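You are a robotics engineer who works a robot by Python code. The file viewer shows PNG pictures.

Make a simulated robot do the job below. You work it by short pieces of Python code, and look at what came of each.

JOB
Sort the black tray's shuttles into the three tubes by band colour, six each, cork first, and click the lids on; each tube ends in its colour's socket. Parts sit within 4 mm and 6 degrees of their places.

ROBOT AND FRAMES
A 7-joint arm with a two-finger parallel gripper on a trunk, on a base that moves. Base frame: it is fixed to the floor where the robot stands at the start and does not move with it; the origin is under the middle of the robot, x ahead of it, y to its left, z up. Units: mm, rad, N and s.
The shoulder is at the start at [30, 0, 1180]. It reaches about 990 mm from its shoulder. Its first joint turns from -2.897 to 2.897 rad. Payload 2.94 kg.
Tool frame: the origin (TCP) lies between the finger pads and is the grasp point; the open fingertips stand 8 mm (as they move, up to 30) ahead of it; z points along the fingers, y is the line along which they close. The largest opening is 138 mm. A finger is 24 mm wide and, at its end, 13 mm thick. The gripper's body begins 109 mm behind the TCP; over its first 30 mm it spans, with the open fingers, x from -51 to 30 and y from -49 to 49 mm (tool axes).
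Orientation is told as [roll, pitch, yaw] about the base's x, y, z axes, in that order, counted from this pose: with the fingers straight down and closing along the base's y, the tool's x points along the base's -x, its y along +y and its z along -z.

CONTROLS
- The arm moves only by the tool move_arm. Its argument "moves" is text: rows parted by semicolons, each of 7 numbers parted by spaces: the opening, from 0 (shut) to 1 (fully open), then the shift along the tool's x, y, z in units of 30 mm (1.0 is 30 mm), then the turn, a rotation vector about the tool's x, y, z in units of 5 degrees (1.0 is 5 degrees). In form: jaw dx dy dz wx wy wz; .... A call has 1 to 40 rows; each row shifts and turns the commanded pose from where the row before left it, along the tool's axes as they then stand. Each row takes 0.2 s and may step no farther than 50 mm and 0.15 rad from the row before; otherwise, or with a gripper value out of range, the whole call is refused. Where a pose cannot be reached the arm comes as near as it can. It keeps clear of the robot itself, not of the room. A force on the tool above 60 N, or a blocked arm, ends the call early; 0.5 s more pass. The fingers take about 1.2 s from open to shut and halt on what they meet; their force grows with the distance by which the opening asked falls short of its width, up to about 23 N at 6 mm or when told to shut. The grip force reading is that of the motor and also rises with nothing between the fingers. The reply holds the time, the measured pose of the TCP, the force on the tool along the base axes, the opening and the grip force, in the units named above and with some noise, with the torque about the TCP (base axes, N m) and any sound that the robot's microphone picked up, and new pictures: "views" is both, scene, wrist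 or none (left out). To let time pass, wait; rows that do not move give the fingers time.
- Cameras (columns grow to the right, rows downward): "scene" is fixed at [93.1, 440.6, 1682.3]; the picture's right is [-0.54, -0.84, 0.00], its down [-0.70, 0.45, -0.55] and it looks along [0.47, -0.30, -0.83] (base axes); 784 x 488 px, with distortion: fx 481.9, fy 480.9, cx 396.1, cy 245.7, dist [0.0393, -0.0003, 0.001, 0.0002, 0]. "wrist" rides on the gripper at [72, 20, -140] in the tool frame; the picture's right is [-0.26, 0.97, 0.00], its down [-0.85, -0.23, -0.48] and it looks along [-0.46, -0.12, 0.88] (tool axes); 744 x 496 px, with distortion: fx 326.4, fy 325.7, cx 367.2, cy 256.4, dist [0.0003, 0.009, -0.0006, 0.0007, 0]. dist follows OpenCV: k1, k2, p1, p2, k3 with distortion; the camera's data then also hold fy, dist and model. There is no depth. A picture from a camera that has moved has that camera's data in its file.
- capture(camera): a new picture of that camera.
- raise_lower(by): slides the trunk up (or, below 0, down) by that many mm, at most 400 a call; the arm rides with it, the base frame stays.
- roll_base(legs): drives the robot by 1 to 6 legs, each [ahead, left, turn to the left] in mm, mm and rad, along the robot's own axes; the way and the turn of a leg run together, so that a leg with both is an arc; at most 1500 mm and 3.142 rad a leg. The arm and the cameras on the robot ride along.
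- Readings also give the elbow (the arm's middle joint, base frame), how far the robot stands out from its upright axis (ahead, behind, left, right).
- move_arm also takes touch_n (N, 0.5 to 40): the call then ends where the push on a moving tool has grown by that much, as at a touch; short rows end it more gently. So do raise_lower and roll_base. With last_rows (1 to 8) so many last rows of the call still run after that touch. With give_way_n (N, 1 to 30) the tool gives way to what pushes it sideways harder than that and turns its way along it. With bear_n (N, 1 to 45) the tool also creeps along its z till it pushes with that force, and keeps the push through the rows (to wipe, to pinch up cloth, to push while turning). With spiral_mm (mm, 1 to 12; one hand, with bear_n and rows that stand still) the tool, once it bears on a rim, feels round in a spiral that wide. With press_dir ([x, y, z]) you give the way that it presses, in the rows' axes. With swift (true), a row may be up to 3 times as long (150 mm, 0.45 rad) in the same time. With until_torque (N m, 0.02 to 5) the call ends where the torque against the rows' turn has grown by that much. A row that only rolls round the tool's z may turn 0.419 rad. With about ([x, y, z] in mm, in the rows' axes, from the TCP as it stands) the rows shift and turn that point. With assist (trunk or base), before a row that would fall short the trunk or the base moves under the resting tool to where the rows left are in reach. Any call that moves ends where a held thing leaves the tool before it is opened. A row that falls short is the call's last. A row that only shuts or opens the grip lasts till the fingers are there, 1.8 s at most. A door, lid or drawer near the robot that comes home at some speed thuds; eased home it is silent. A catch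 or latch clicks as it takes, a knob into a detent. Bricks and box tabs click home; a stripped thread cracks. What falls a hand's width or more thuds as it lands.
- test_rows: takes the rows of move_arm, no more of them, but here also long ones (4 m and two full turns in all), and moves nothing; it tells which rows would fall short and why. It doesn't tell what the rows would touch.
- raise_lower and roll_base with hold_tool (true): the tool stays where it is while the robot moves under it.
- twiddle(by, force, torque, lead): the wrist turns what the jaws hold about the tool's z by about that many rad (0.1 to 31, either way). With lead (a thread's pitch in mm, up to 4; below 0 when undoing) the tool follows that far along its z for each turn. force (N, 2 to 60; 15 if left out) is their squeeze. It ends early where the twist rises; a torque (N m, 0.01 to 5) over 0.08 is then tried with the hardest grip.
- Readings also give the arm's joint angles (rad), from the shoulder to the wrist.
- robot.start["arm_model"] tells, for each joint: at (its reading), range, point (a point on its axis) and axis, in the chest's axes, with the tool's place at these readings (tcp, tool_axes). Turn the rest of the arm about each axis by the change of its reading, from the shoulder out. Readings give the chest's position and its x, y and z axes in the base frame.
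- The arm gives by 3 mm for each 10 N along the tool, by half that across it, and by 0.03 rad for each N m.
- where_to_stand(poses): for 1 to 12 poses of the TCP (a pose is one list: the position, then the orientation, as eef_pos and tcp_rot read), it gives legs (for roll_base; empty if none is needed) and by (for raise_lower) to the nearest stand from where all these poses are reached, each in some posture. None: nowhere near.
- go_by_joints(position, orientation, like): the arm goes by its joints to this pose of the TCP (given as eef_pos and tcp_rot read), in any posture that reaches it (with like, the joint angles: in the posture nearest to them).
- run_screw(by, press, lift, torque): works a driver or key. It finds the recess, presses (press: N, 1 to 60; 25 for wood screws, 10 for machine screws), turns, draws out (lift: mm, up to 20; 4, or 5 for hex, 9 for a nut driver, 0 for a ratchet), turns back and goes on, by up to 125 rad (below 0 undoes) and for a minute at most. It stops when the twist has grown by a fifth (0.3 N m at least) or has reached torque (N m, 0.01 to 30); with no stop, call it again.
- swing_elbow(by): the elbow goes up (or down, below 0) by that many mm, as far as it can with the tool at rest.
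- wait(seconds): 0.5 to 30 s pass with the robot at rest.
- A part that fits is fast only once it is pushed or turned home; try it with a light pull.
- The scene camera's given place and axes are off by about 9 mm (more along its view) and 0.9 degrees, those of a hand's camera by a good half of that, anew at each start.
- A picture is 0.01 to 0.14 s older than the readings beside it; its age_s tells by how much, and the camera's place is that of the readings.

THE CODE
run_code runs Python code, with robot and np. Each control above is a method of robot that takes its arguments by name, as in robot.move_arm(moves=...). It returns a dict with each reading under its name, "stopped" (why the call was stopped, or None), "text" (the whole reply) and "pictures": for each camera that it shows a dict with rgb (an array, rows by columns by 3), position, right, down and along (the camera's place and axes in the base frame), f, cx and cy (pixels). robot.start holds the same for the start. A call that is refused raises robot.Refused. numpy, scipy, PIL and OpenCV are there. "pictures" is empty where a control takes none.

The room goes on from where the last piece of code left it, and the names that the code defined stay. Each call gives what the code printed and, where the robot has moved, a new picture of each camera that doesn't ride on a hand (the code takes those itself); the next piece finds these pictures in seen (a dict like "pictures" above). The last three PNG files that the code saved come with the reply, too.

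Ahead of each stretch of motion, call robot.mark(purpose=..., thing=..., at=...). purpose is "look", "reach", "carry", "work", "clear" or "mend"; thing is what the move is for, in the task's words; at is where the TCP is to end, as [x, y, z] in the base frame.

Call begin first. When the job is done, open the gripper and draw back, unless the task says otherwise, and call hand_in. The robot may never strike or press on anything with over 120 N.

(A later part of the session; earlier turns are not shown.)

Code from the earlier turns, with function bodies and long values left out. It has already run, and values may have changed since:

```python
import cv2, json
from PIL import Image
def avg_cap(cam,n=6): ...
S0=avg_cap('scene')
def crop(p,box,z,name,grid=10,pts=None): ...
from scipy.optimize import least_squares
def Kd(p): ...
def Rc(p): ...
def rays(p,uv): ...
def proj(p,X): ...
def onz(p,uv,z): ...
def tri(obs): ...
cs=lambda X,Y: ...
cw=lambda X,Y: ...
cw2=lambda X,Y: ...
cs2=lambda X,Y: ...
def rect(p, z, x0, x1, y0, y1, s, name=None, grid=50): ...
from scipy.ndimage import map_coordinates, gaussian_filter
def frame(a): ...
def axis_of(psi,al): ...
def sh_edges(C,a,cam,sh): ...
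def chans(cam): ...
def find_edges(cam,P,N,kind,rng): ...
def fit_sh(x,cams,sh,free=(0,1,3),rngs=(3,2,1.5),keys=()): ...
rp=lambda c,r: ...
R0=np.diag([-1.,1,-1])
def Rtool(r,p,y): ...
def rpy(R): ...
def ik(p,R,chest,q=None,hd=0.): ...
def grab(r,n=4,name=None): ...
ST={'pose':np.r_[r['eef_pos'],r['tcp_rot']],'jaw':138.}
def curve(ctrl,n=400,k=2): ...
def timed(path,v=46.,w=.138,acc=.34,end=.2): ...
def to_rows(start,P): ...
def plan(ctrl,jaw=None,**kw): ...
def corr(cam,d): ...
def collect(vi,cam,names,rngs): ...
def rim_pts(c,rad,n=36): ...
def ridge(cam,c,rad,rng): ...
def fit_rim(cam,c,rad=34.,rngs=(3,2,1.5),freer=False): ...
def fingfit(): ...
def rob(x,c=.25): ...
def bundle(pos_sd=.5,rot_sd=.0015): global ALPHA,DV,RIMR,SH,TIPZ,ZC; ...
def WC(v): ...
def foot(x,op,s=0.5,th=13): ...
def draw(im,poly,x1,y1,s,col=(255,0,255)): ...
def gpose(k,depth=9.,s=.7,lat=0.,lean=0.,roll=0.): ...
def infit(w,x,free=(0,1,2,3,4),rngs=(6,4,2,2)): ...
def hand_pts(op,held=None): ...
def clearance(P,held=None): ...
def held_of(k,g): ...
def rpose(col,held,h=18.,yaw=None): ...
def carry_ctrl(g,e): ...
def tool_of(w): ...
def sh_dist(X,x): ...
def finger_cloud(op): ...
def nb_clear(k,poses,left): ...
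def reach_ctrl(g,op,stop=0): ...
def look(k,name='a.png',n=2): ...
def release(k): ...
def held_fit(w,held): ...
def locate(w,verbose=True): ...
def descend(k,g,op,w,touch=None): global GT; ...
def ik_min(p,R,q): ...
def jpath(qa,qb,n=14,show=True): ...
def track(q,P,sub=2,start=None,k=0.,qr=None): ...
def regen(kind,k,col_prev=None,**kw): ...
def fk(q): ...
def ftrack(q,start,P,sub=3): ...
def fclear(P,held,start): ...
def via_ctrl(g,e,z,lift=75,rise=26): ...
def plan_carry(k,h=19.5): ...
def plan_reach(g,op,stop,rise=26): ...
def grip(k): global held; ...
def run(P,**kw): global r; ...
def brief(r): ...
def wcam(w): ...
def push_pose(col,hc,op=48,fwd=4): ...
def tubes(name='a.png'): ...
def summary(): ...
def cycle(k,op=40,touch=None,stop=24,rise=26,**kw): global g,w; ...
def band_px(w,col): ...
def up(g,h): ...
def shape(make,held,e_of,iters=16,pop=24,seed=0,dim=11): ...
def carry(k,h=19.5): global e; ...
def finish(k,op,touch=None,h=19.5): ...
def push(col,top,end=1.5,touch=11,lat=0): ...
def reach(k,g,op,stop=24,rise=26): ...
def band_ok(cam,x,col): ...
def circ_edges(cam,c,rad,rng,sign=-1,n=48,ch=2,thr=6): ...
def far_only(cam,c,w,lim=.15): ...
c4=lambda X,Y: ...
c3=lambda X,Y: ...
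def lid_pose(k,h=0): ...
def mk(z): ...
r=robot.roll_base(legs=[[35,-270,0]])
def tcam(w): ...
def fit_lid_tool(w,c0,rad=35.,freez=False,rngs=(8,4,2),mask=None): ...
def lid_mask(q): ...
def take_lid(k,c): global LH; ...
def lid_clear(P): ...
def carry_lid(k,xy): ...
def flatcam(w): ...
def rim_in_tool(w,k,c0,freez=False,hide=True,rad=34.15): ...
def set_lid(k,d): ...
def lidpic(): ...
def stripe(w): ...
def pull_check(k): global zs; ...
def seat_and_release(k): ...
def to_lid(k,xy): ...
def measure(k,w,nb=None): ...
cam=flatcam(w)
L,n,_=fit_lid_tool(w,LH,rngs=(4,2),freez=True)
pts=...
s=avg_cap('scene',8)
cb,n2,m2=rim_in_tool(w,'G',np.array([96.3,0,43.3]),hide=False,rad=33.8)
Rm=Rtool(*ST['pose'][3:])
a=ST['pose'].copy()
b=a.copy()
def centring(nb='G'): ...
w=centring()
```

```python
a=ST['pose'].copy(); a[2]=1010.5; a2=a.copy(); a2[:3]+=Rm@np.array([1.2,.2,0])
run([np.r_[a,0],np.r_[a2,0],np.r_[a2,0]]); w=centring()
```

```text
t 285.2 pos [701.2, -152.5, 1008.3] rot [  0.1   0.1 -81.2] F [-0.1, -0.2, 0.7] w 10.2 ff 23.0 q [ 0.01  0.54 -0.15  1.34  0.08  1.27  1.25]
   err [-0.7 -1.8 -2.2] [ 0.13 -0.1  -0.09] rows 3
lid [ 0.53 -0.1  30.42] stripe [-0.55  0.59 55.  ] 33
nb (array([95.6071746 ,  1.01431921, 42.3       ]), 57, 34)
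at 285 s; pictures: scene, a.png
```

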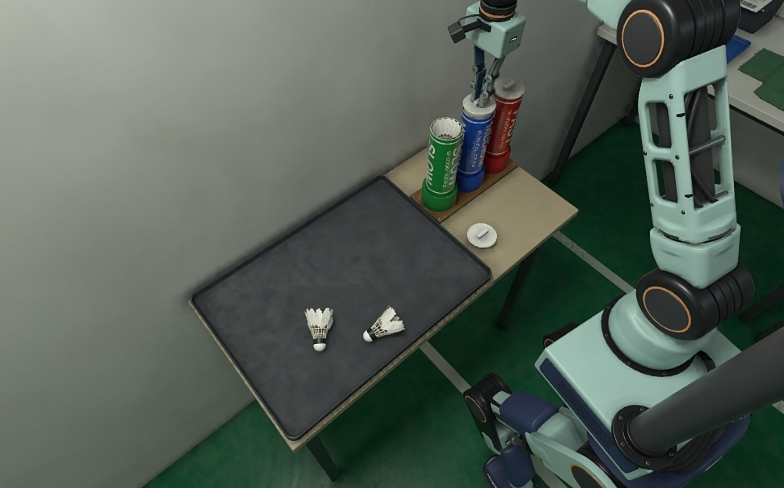

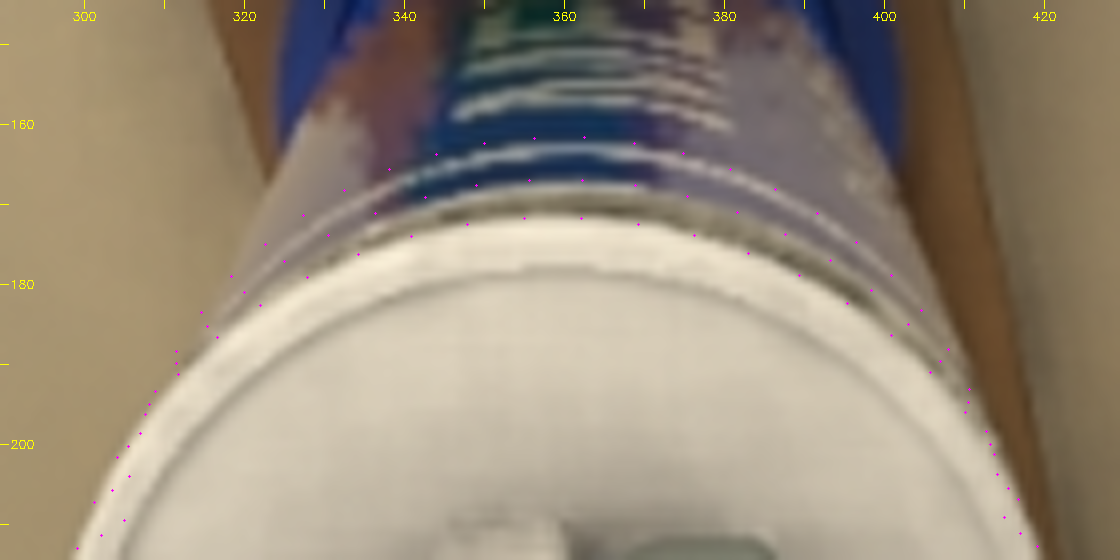

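```python
robot.mark(purpose='carry',thing='lid onto the blue tube',at=[*ST['pose'][:2].round(1).tolist(),1000])
a=ST['pose'].copy(); a[:3]+=Rm@np.array([0,.5,0]); b=a.copy(); b[2]=997
run(np.vstack([np.r_[a,0],np.c_[np.linspace(a,b,7)[1:],np.zeros(6)]]),touch_n=9); print(r['ft_torque'])
```

```text
t 287.0 pos [703.8, -151.6, 999.6] rot [  0.3   0.2 -81.1] F [-0.8, 0.9, 5.3] w 10.2 ff 22.6 q [ 0.01  0.55 -0.15  1.35  0.09  1.24  1.25]
   >> heard: snap
   err [ 1.4 -1.   2.6] [ 0.28 -0.3   0.03] rows 7
[0.1, -0.06, 0.01]
at 287 s; pictures: scene
```

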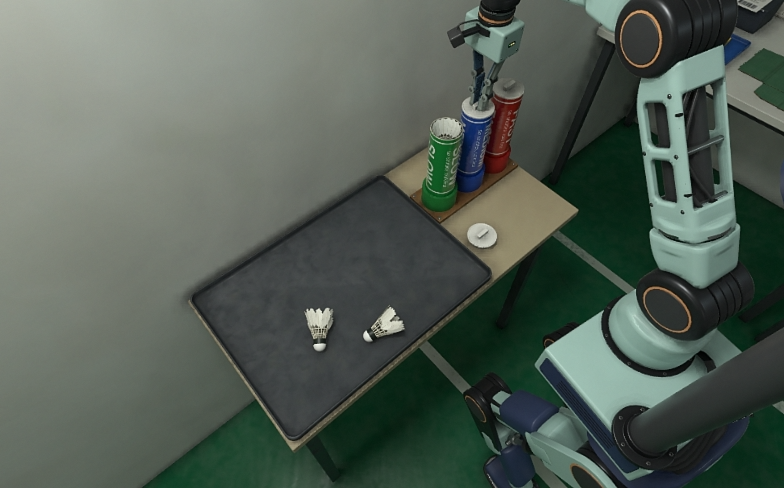

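```python
robot.mark(purpose='work',thing='click the lid on the blue tube',at=[*ST['pose'][:2].round(1).tolist(),998])
b=ST['pose'].copy(); b[2]=992.5
run(plan([b],v=2,acc=1,end=1)); print(r['ft_torque']); pull_check('B')
```

```text
t 287.7 pos [703.6, -151.5, 999.4] rot [  0.5   0.2 -81.3] F [-0.7, -0.1, 10.5] w 10.2 ff 23.1 q [ 0.01  0.55 -0.15  1.35  0.09  1.24  1.25]
   err [ 1.2 -0.9  6.9] [ 0.3  -0.42 -0.2 ] rows 3
[0.11, -0.02, -0.03]
t 288.1 pos [703.9, -151.5, 999.6] rot [  0.3   0.3 -81.2] F [0.6, -0.6, -0.1] w 10.2 ff 22.5 q [ 0.01  0.55 -0.15  1.35  0.09  1.24  1.25]
   err [ 1.5 -0.9  0.2] [ 0.38 -0.23 -0.09] rows 1
t 289.1 pos [702.3, -152.4, 1003.3] rot [  0.1   0.1 -81.2] F [0.5, -0.4, -1.0] w 10.2 ff 22.7 q [ 0.01  0.55 -0.15  1.34  0.09  1.26  1.25]
   err [-0.1 -1.8 -1.6] [ 0.07 -0.1  -0.09] rows 3
at 289 s; pictures: scene, s.png
```

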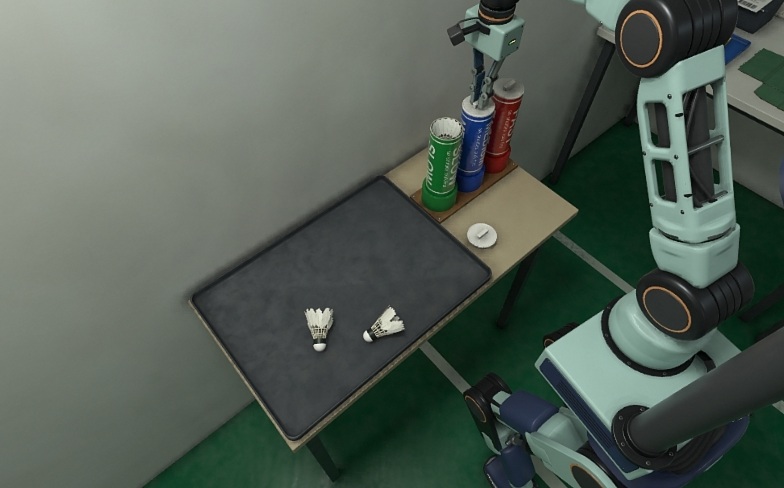

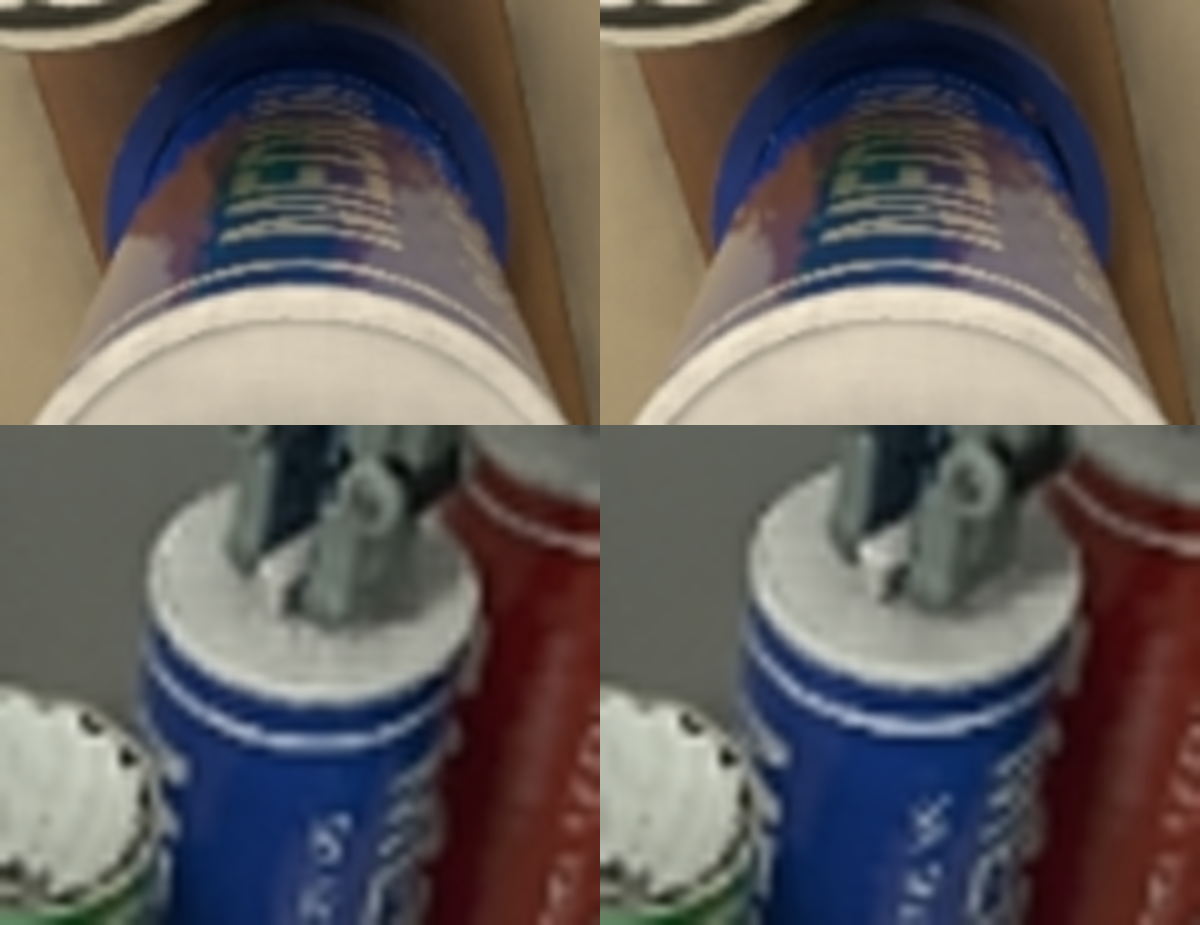

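```python
print(ST['pose'][:3])
seat_and_release('B'); w,c=to_lid('G',np.array([538.7,-79.3])); w=take_lid('G',c)
assert 8<r['gripper_width']<12 and np.abs(LH[:2]).max()<2.5
w=carry_lid('G',np.array([687.4,-55.6])); d=measure('G',w); print(d)
```

```text
[ 702.35480076 -150.59655436 1004.9       ]
t 289.9 pos [703.0, -153.0, 998.6] rot [  0.2   0.1 -81.2] F [-0.5, -0.3, 2.9] w 10.2 ff 22.9 q [ 0.01  0.55 -0.15  1.35  0.09  1.25  1.25]
   err [ 0.6 -2.4  0.7] [ 0.09 -0.22 -0.09] rows 3
t 290.7 pos [702.9, -153.1, 998.6] rot [  0.3   0.1 -81.2] F [0.2, -0.3, 3.5] w 26.1 ff 0.1 q [ 0.01  0.55 -0.15  1.36  0.09  1.24  1.25]
   err [ 0.5 -2.5  0.7] [ 0.1  -0.27 -0.09] rows 1
[ 4. 18. 38. 48. 48. 47. 53. 51. 48. 49. 49. 49.] every row is in reach
t 293.4 pos [539.1, -80.9, 833.4] rot [  0.1   0.3 -81.2] F [0.8, 0.3, -0.6] w 26.1 ff 0.1 q [-0.12  0.4  -0.11  2.17  0.08  0.58  1.37]
   err [ 0.4 -1.6 -0.2] [ 0.3  -0.07 -0.15] rows 11
lid [ -0.3  -0.1 100.1] 53 [539.2 -80.6 733.3]
t 294.9 pos [539.6, -82.3, 768.4] rot [  0.    0.3 -81.3] F [-0.6, -0.8, -0.6] w 20.5 ff 0.0 q [-0.09  0.56 -0.09  2.17  0.12  0.42  1.33]
   err [ 0.9 -2.7 -1.1] [ 0.28  0.04 -0.2 ] rows 5
t 296.3 pos [538.8, -82.2, 763.8] rot [  0.    0.2 -81.3] F [0.1, 0.0, 1.1] w 20.5 ff 0.0 q [-0.1   0.57 -0.08  2.17  0.12  0.4   1.33]
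   >> stopped in row 5: the force on the tool changed by as much as was asked; the commanded pose now lies on the row's line, as far along as the tool got
   err [ 0.1 -2.6  2.8] [ 0.17  0.03 -0.2 ] rows 5
touch z 763.8
t 297.1 pos [538.7, -82.2, 763.8] rot [  0.    0.2 -81.3] F [-0.1, -0.6, -0.4] w 10.1 ff 22.4 q [-0.1   0.57 -0.08  2.17  0.12  0.4   1.33]
   err [ 0.  -2.6 -0. ] [ 0.17  0.03 -0.2 ] rows 1
lid in tool [ 0.78  0.12 30.3 ] 43 [ 0.69  0.1  30.74] 43
{'wall': 105.1, 'tube': 50.0, 'z': 733.8} 22.0 every row is in reach
t 299.9 pos [687.7, -58.0, 1048.5] rot [  0.    0.2 -81.3] F [0.0, -0.2, 0.3] w 10.1 ff 23.1 q [-0.16  0.47 -0.14  1.33  0.07  1.34  1.43]
   err [ 0.3 -2.4  1.5] [ 0.17  0.03 -0.2 ] rows 12
lid [ 0.85  0.2  30.3 ] 43
G [-1.13 -0.35 82.5 ] 41 41 [687.5 -58.9 966. ]
[-1.98372502 -0.54590041]
at 300 s; pictures: scene, a.png
```

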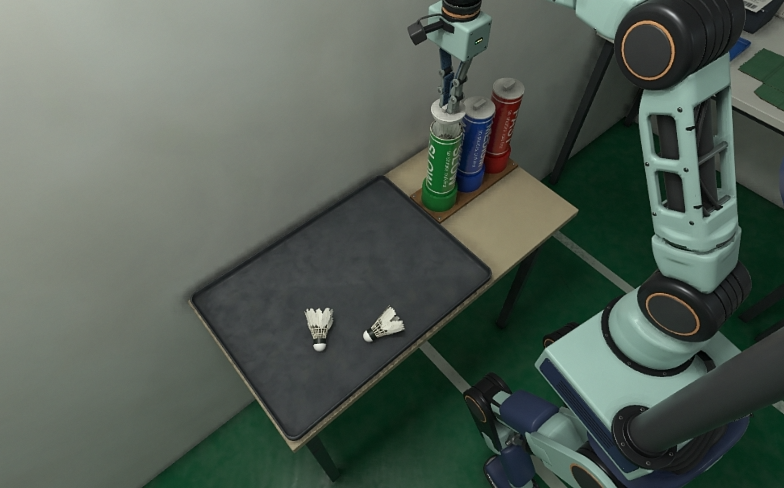

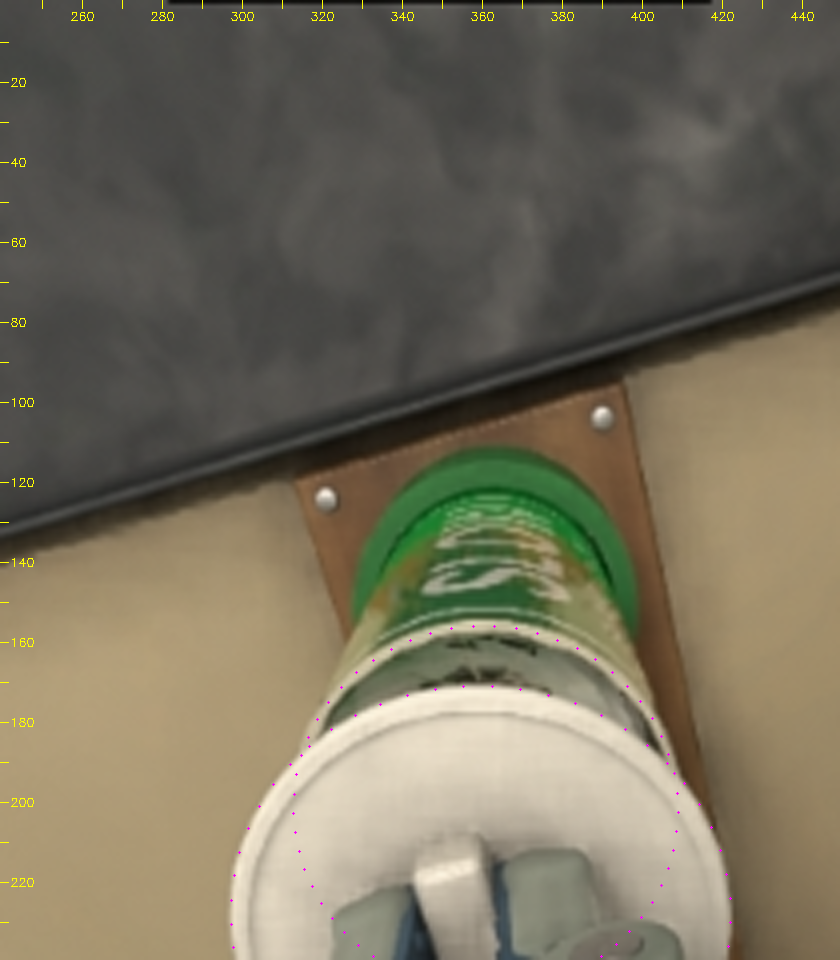

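```python
Rm=Rtool(*ST['pose'][3:]); g=ST['pose'].copy(); g[:3]+=Rm@np.r_[d+[.7,.3],0]; g[2]=1000
robot.mark(purpose='carry',thing='lid onto the green tube',at=g[:3].round(1).tolist())
run(plan([up(g,35),up(g,12.5)],v=15,acc=.5,end=.2)); w=centring(None)
```

```text
t 301.0 pos [686.3, -59.3, 1012.9] rot [  0.    0.2 -81.3] F [-0.6, -0.2, 0.5] w 10.1 ff 22.9 q [-0.16  0.48 -0.14  1.41  0.07  1.25  1.42]
   err [-1.1 -2.4  0.4] [ 0.17  0.03 -0.2 ] rows 4
lid [ 0.91  0.23 30.1 ] stripe [ 1.08  0.75 59.6 ] 30
at 301 s; pictures: scene, a.png
```

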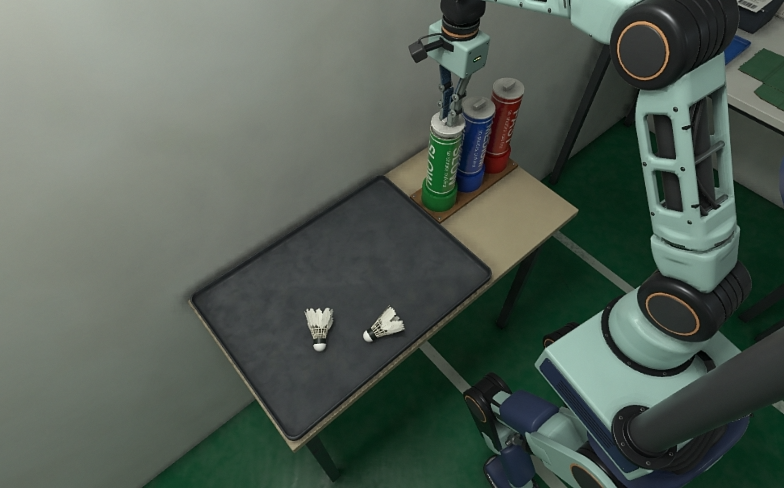

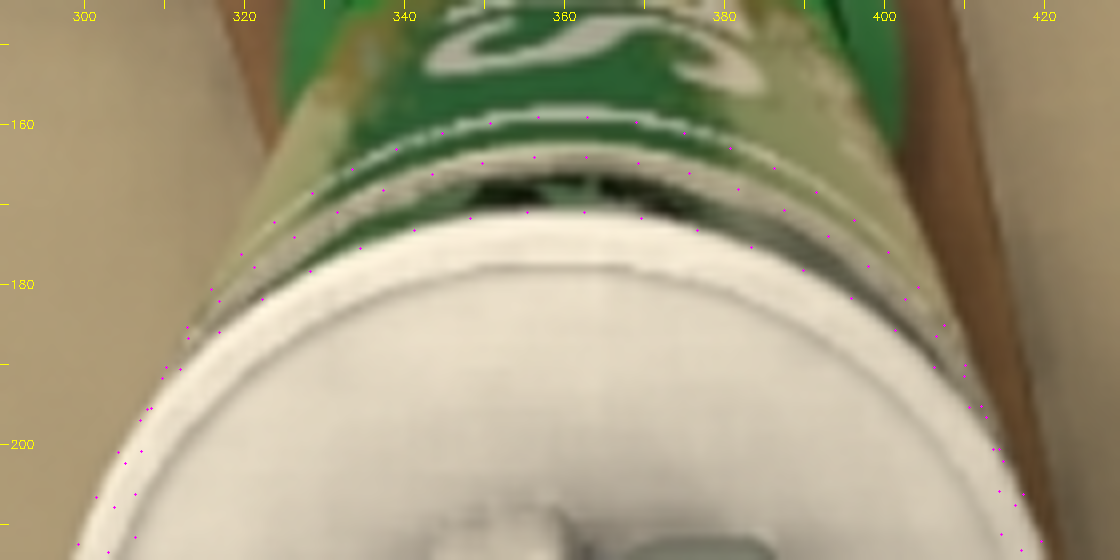

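```python
a=ST['pose'].copy(); a[:3]+=Rm@np.array([1.05,.5,0]); a[2]-=.5; b=a.copy(); b[2]=997
run(np.vstack([np.r_[a,0],np.r_[a,0],np.c_[np.linspace(a,b,8)[1:],np.zeros(7)]]),touch_n=9); print(r['ft_torque'])
if r['eef_pos'][2]<1002.5:
    robot.mark(purpose='work',thing='click the lid on the green tube',at=[*ST['pose'][:2].round(1).tolist(),998])
    b=ST['pose'].copy(); b[2]=990.5
    run(plan([b],v=2,acc=1,end=1)); print(r['ft_torque'])
w=lidpic()
```

```text
t 303.1 pos [688.5, -57.2, 1008.0] rot [  0.    0.2 -81.3] F [-0.2, 0.1, 0.3] w 10.1 ff 22.7 q [-0.16  0.49 -0.14  1.41  0.07  1.24  1.43]
   >> stopped in row 8: the force on the tool changed by as much as was asked; the commanded pose now lies on the row's line, as far along as the tool got
   err [ 0.8 -1.4 11. ] [ 0.17  0.03 -0.2 ] rows 9
[0.03, 0.01, 0.01]
lid in tool [ 0.85  0.2  29.93] 41
at 303 s; pictures: scene, s.png
```

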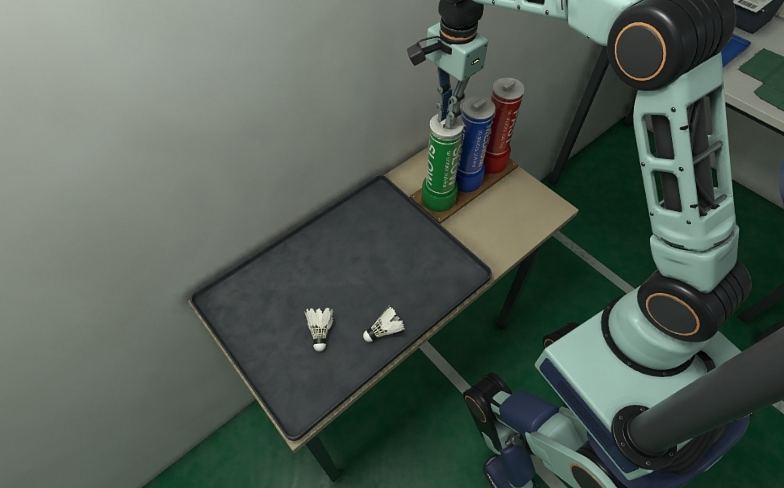

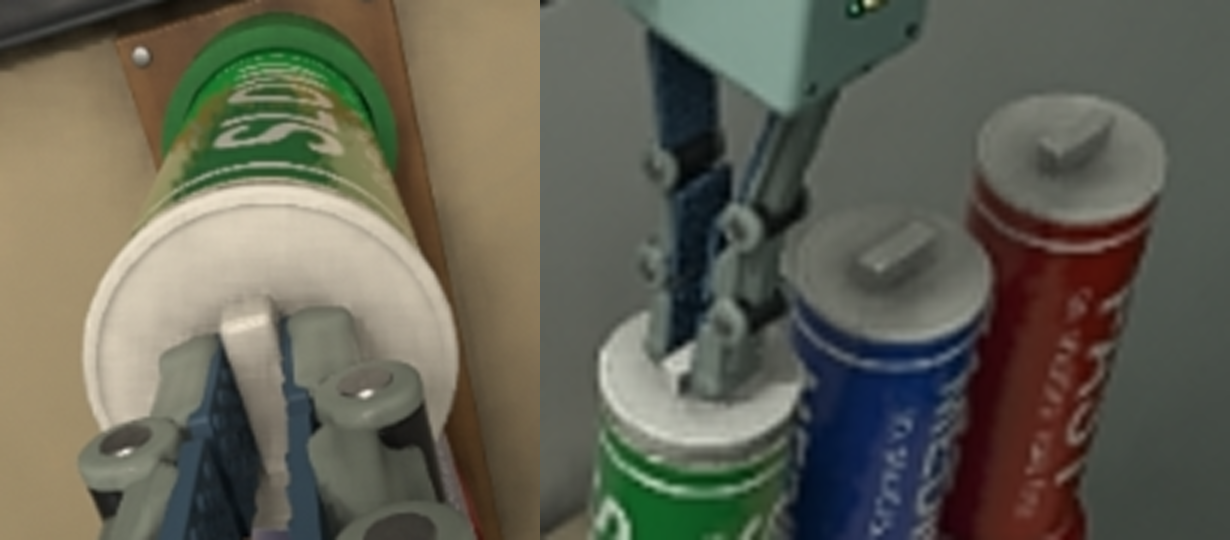

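```python
w=centring(None); print(ST['pose'][:3])
```

```text
lid [ 0.85  0.21 29.92] stripe [-0.74 -0.68 54.7 ] 30
[ 687.68719988  -55.79159909 1008.01428571]
at 303 s; pictures: a.png
```

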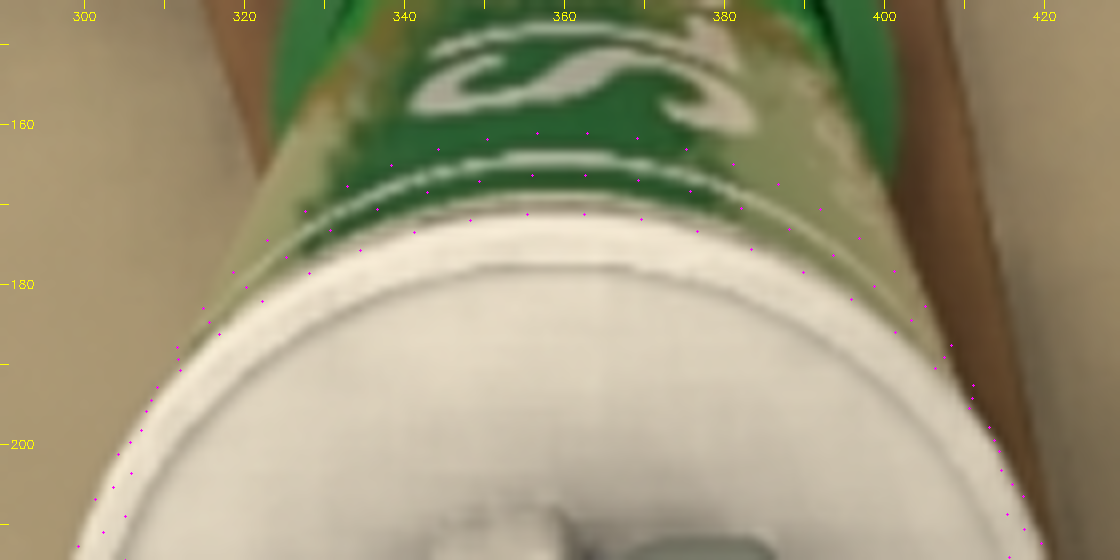

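```python
robot.mark(purpose='mend',thing='lid onto the green tube',at=[*ST['pose'][:2].round(1).tolist(),1000])
a=ST['pose'].copy(); a[2]=1010; a2=a.copy(); a2[:3]+=Rm@np.array([-.7,-.7,0])
run([np.r_[a,0],np.r_[a2,0],np.r_[a2,0]]); w=centring(None)
```

```text
t 303.8 pos [687.4, -58.4, 1009.8] rot [  0.    0.2 -81.3] F [0.4, -0.3, -0.9] w 10.1 ff 23.0 q [-0.16  0.49 -0.14  1.41  0.07  1.24  1.43]
   err [ 0.3 -1.8 -0.2] [ 0.17  0.03 -0.2 ] rows 3
lid [ 0.85  0.2  30.  ] stripe [ 0.07 -0.05 56.5 ] 32
at 304 s; pictures: scene, a.png
```

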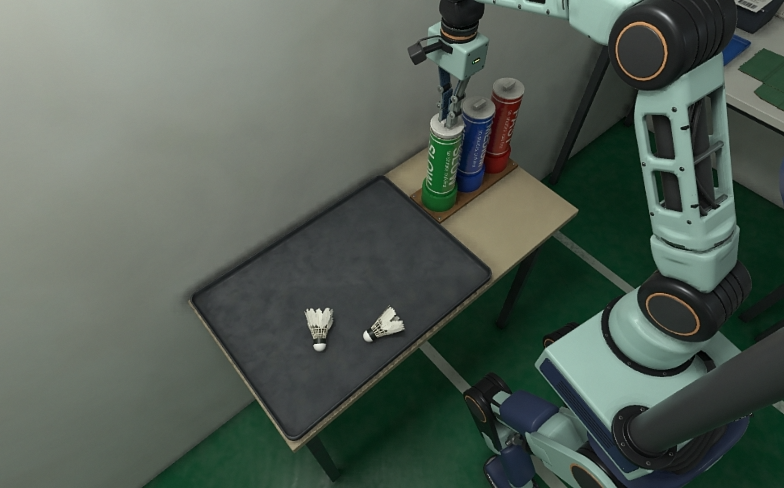

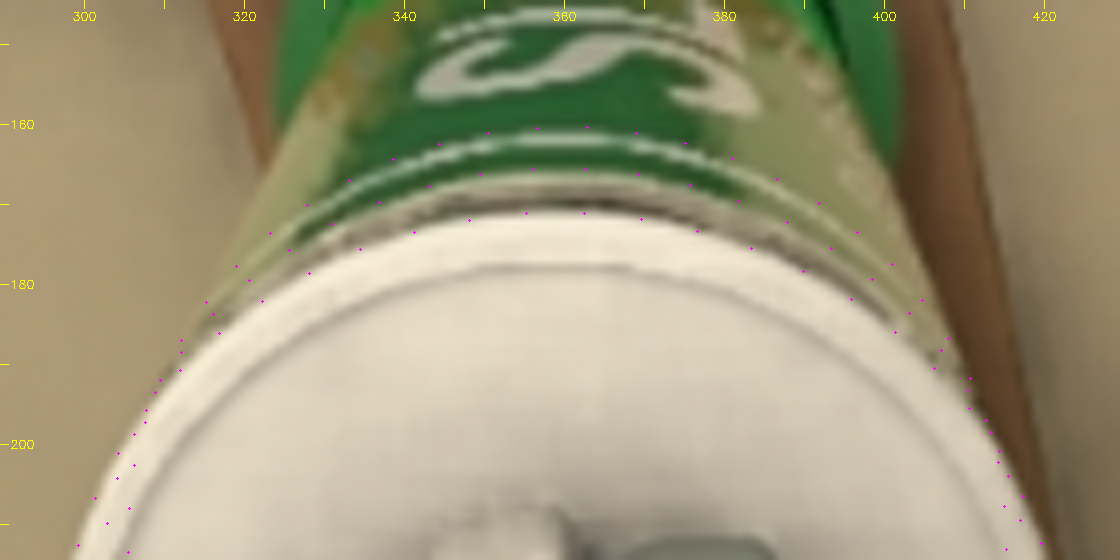

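```python
robot.mark(purpose='carry',thing='lid onto the green tube',at=[*ST['pose'][:2].round(1).tolist(),1000])
a=ST['pose'].copy(); b=a.copy(); b[2]=997
run(np.c_[np.linspace(a,b,7)[1:],np.zeros(6)],touch_n=9); print(r['ft_torque'])
if r['eef_pos'][2]<1002.5:
    robot.mark(purpose='work',thing='click the lid on the green tube',at=[*ST['pose'][:2].round(1).tolist(),998])
    b=ST['pose'].copy(); b[2]=991
    run(plan([b],v=2,acc=1,end=1)); print(r['ft_torque'])
w=lidpic()
```

```text
t 305.4 pos [688.3, -57.1, 1000.2] rot [  0.1   0.  -81.2] F [0.2, 0.2, 6.4] w 10.1 ff 22.7 q [-0.16  0.5  -0.14  1.43  0.07  1.22  1.42]
   err [ 1.2 -0.5  3.2] [ 0.01 -0.06 -0.15] rows 6
[-0.09, 0.05, 0.0]
t 306.2 pos [687.1, -57.6, 998.9] rot [  0.3   0.1 -81.3] F [-1.0, 0.1, 16.5] w 10.1 ff 23.4 q [-0.16  0.5  -0.14  1.43  0.08  1.21  1.42]
   >> heard: snap
   err [-0.  -1.   7.9] [ 0.11 -0.33 -0.2 ] rows 3
[-0.03, 0.11, 0.06]
lid in tool [ 0.93  0.21 29.98] 45
at 306 s; pictures: scene, s.png
```

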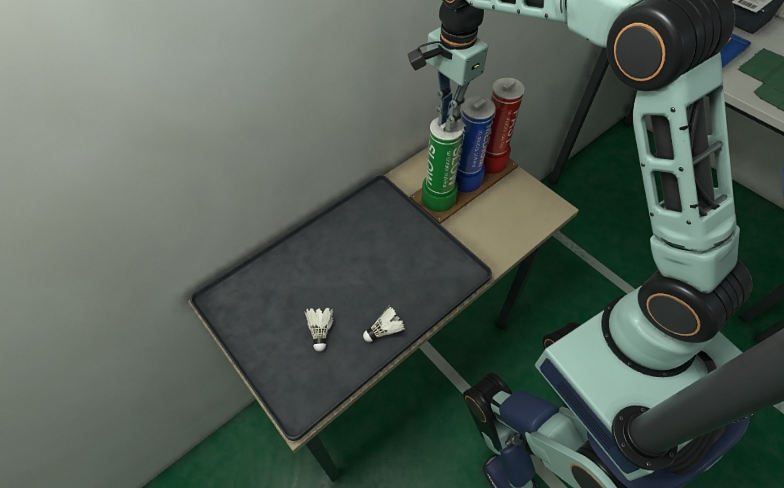

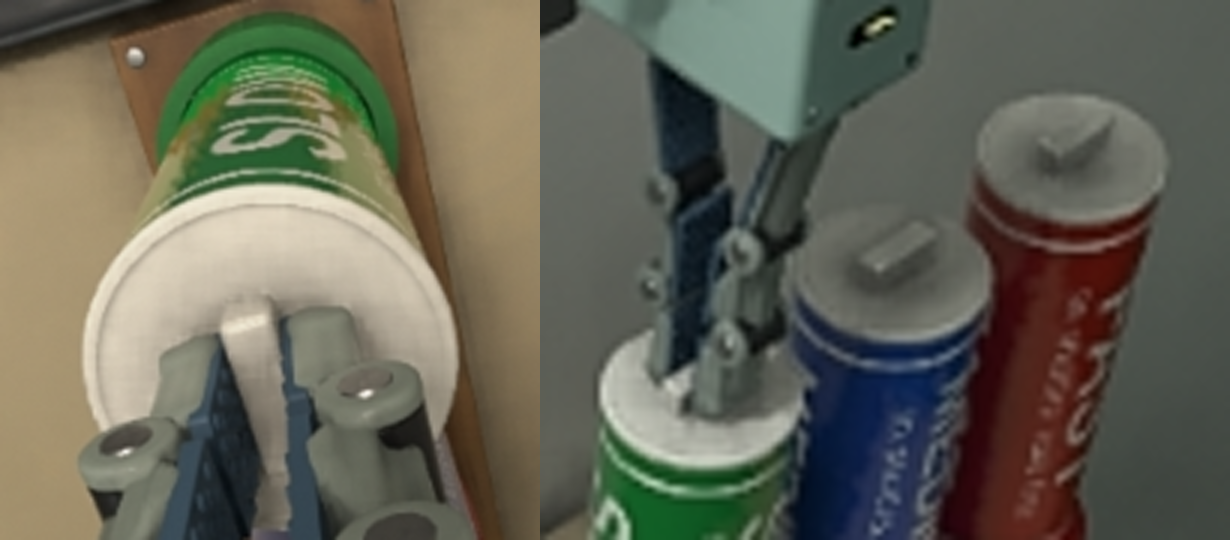

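```python
pull_check('G')
```

```text
t 306.7 pos [687.3, -57.6, 999.0] rot [  0.1   0.2 -81.4] F [-0.2, 0.7, 0.6] w 10.1 ff 22.7 q [-0.16  0.5  -0.14  1.43  0.08  1.22  1.42]
   err [ 0.2 -1.   0.1] [ 0.19 -0.09 -0.26] rows 1
t 307.6 pos [687.7, -58.7, 1004.1] rot [  0.    0.2 -81.4] F [-0.2, -0.1, -0.9] w 10.1 ff 23.3 q [-0.16  0.49 -0.14  1.42  0.08  1.23  1.42]
   err [ 0.6 -2.1 -0.3] [ 0.17  0.03 -0.26] rows 3
at 308 s; pictures: scene, s.png
```

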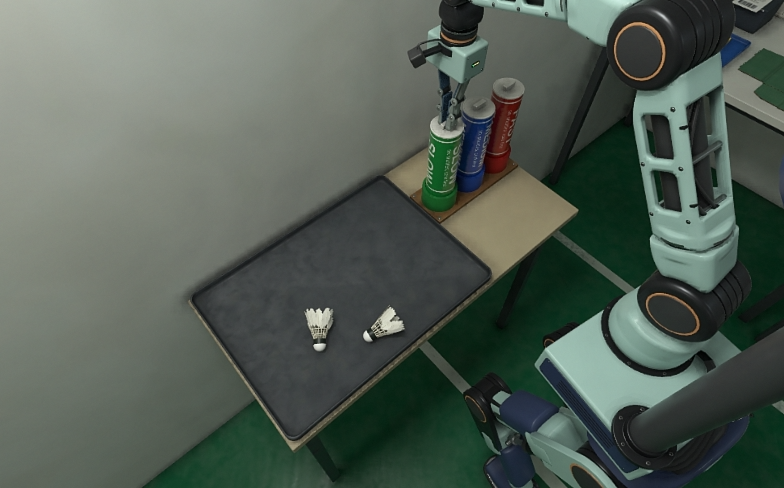

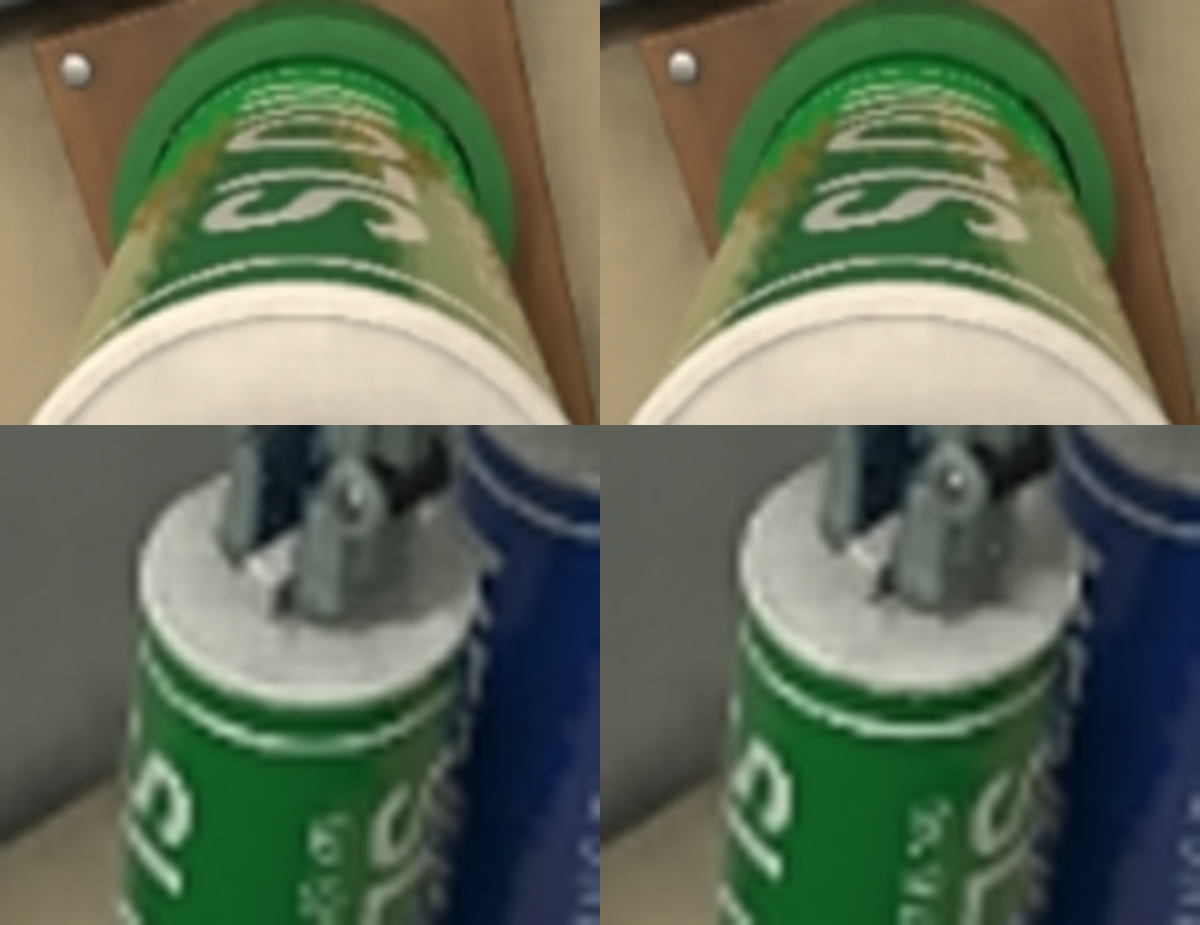

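```python
seat_and_release('G'); s0=ST['pose'].copy(); end=np.r_[540,-90,1080,s0[3:]]
P=plan([np.r_[up(s0,60),40],np.r_[610,-75,1085,s0[3:],100],np.r_[end,138]]); print(clearance(P),robot.test_rows(moves=to_rows(ST['pose'],P))['text'])
robot.mark(purpose='clear',thing='tubes',at=end[:3].tolist()); run(P)
s=avg_cap('scene',8); w=avg_cap('wrist',3); Image.fromarray(w['rgb']).save('a.png')
A=[cv2.resize(x['rgb'][65:230,405:540],None,fx=5,fy=5,interpolation=cv2.INTER_CUBIC) for x in(S0,s)]; Image.fromarray(np.hstack(A)).save('b.png')
d_=np.abs(s['rgb'].astype(int)-S0['rgb']).astype(np.uint8); Image.fromarray(np.clip(cv2.resize(d_[60:460,180:590],None,fx=2,fy=2)*2.,0,255).astype(np.uint8)).save('c.png')
```

```text
t 308.4 pos [688.4, -58.6, 998.0] rot [  0.    0.2 -81.4] F [-0.8, 0.5, 1.9] w 10.1 ff 22.9 q [-0.16  0.5  -0.14  1.43  0.08  1.22  1.42]
   err [ 1.3 -2.   0.6] [ 0.17  0.03 -0.26] rows 3
t 309.2 pos [688.4, -58.6, 998.2] rot [  0.1   0.2 -81.4] F [0.7, 0.7, 3.2] w 25.6 ff 0.0 q [-0.16  0.5  -0.14  1.43  0.08  1.22  1.42]
   err [ 1.3 -2.   0.8] [ 0.19 -0.09 -0.26] rows 1
{'wall': 105.6, 'tube': 0.4, 'z': 967.4} every row is in reach
t 311.0 pos [539.9, -92.5, 1080.1] rot [  0.3   0.1 -81.2] F [0.1, 0.1, 0.0] w 137.8 ff 0.1 q [-0.16  0.03 -0.17  1.83  0.01  1.28  1.4 ]
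   err [-0.1 -2.5  0.1] [ 0.16 -0.27 -0.09] rows 7
at 311 s; pictures: scene, a.png, b.png, c.png
```

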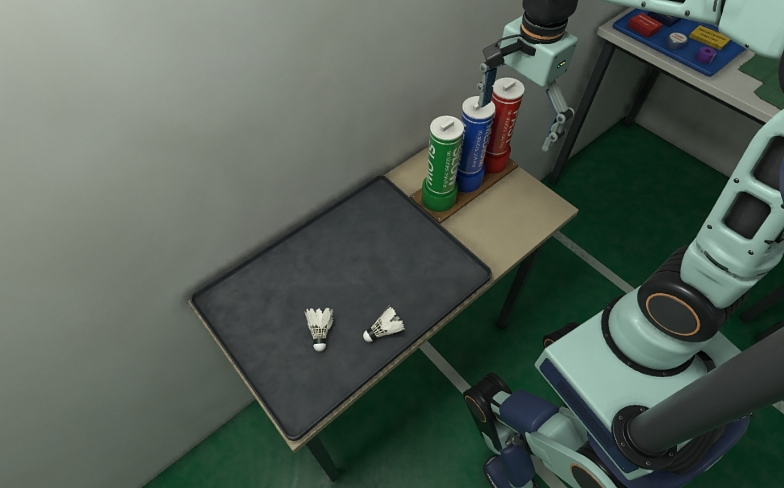

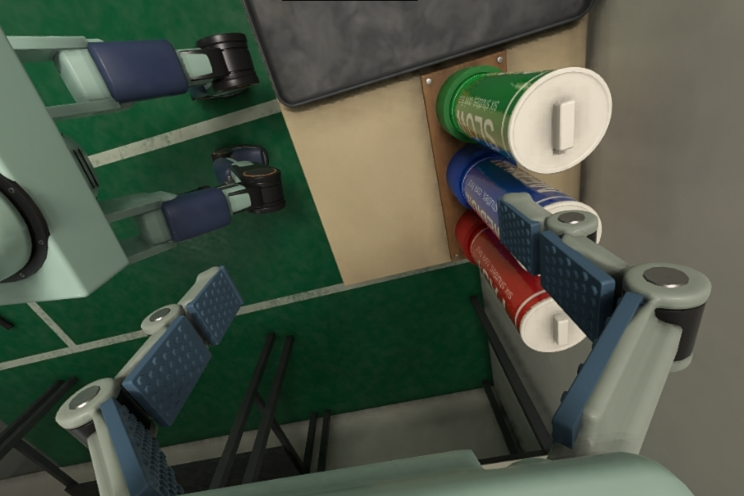

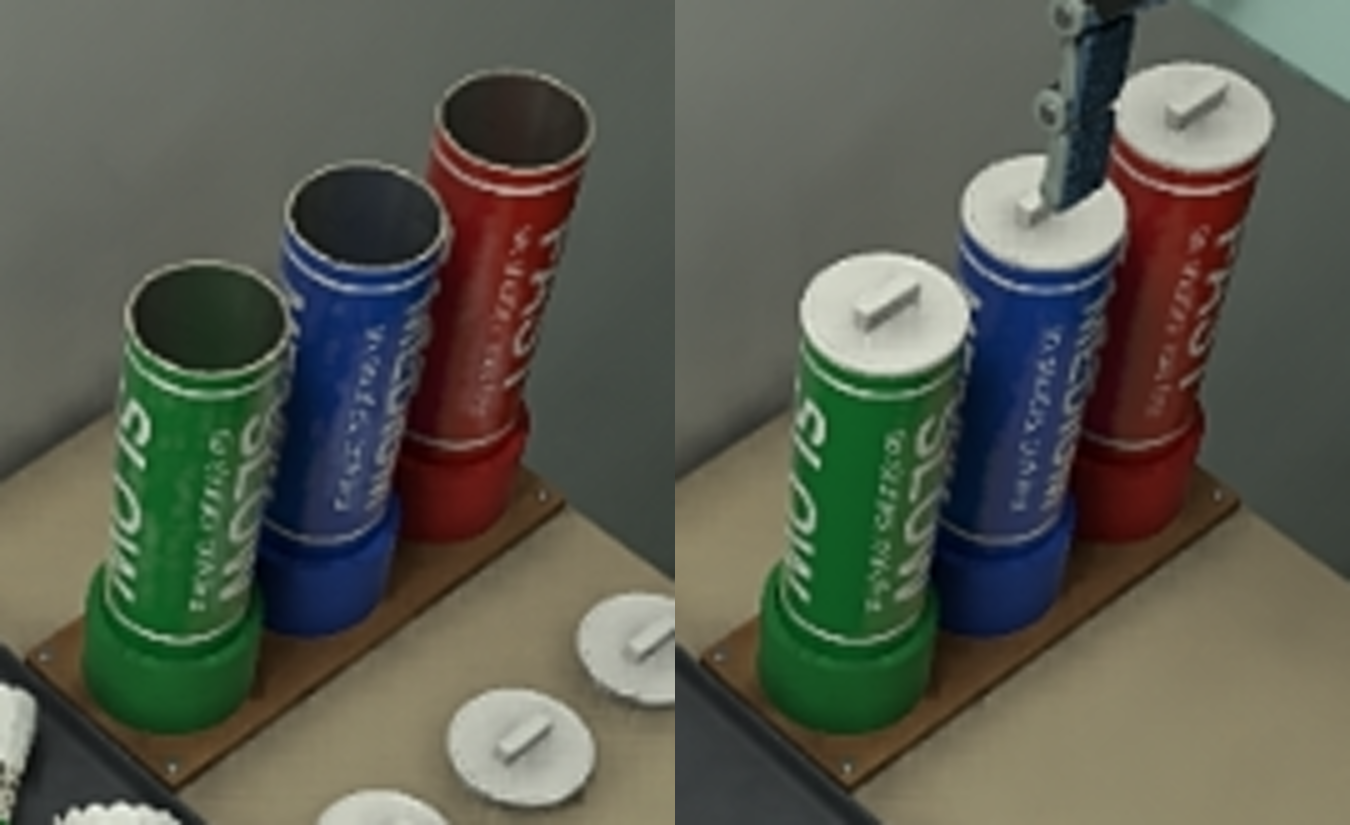

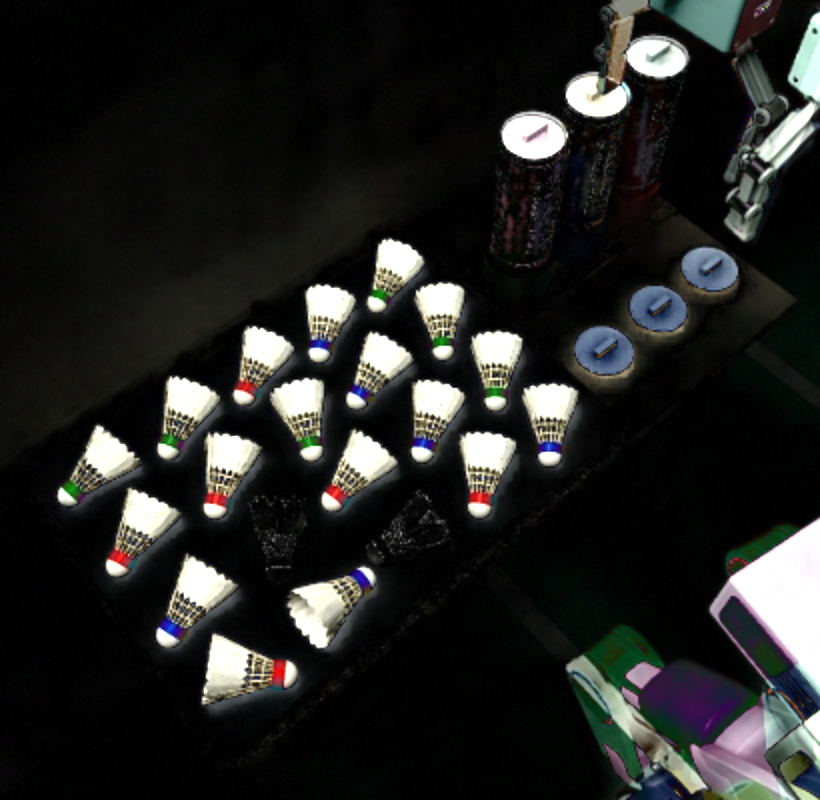

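Request:
hand_in()

```text
Handed in.
```

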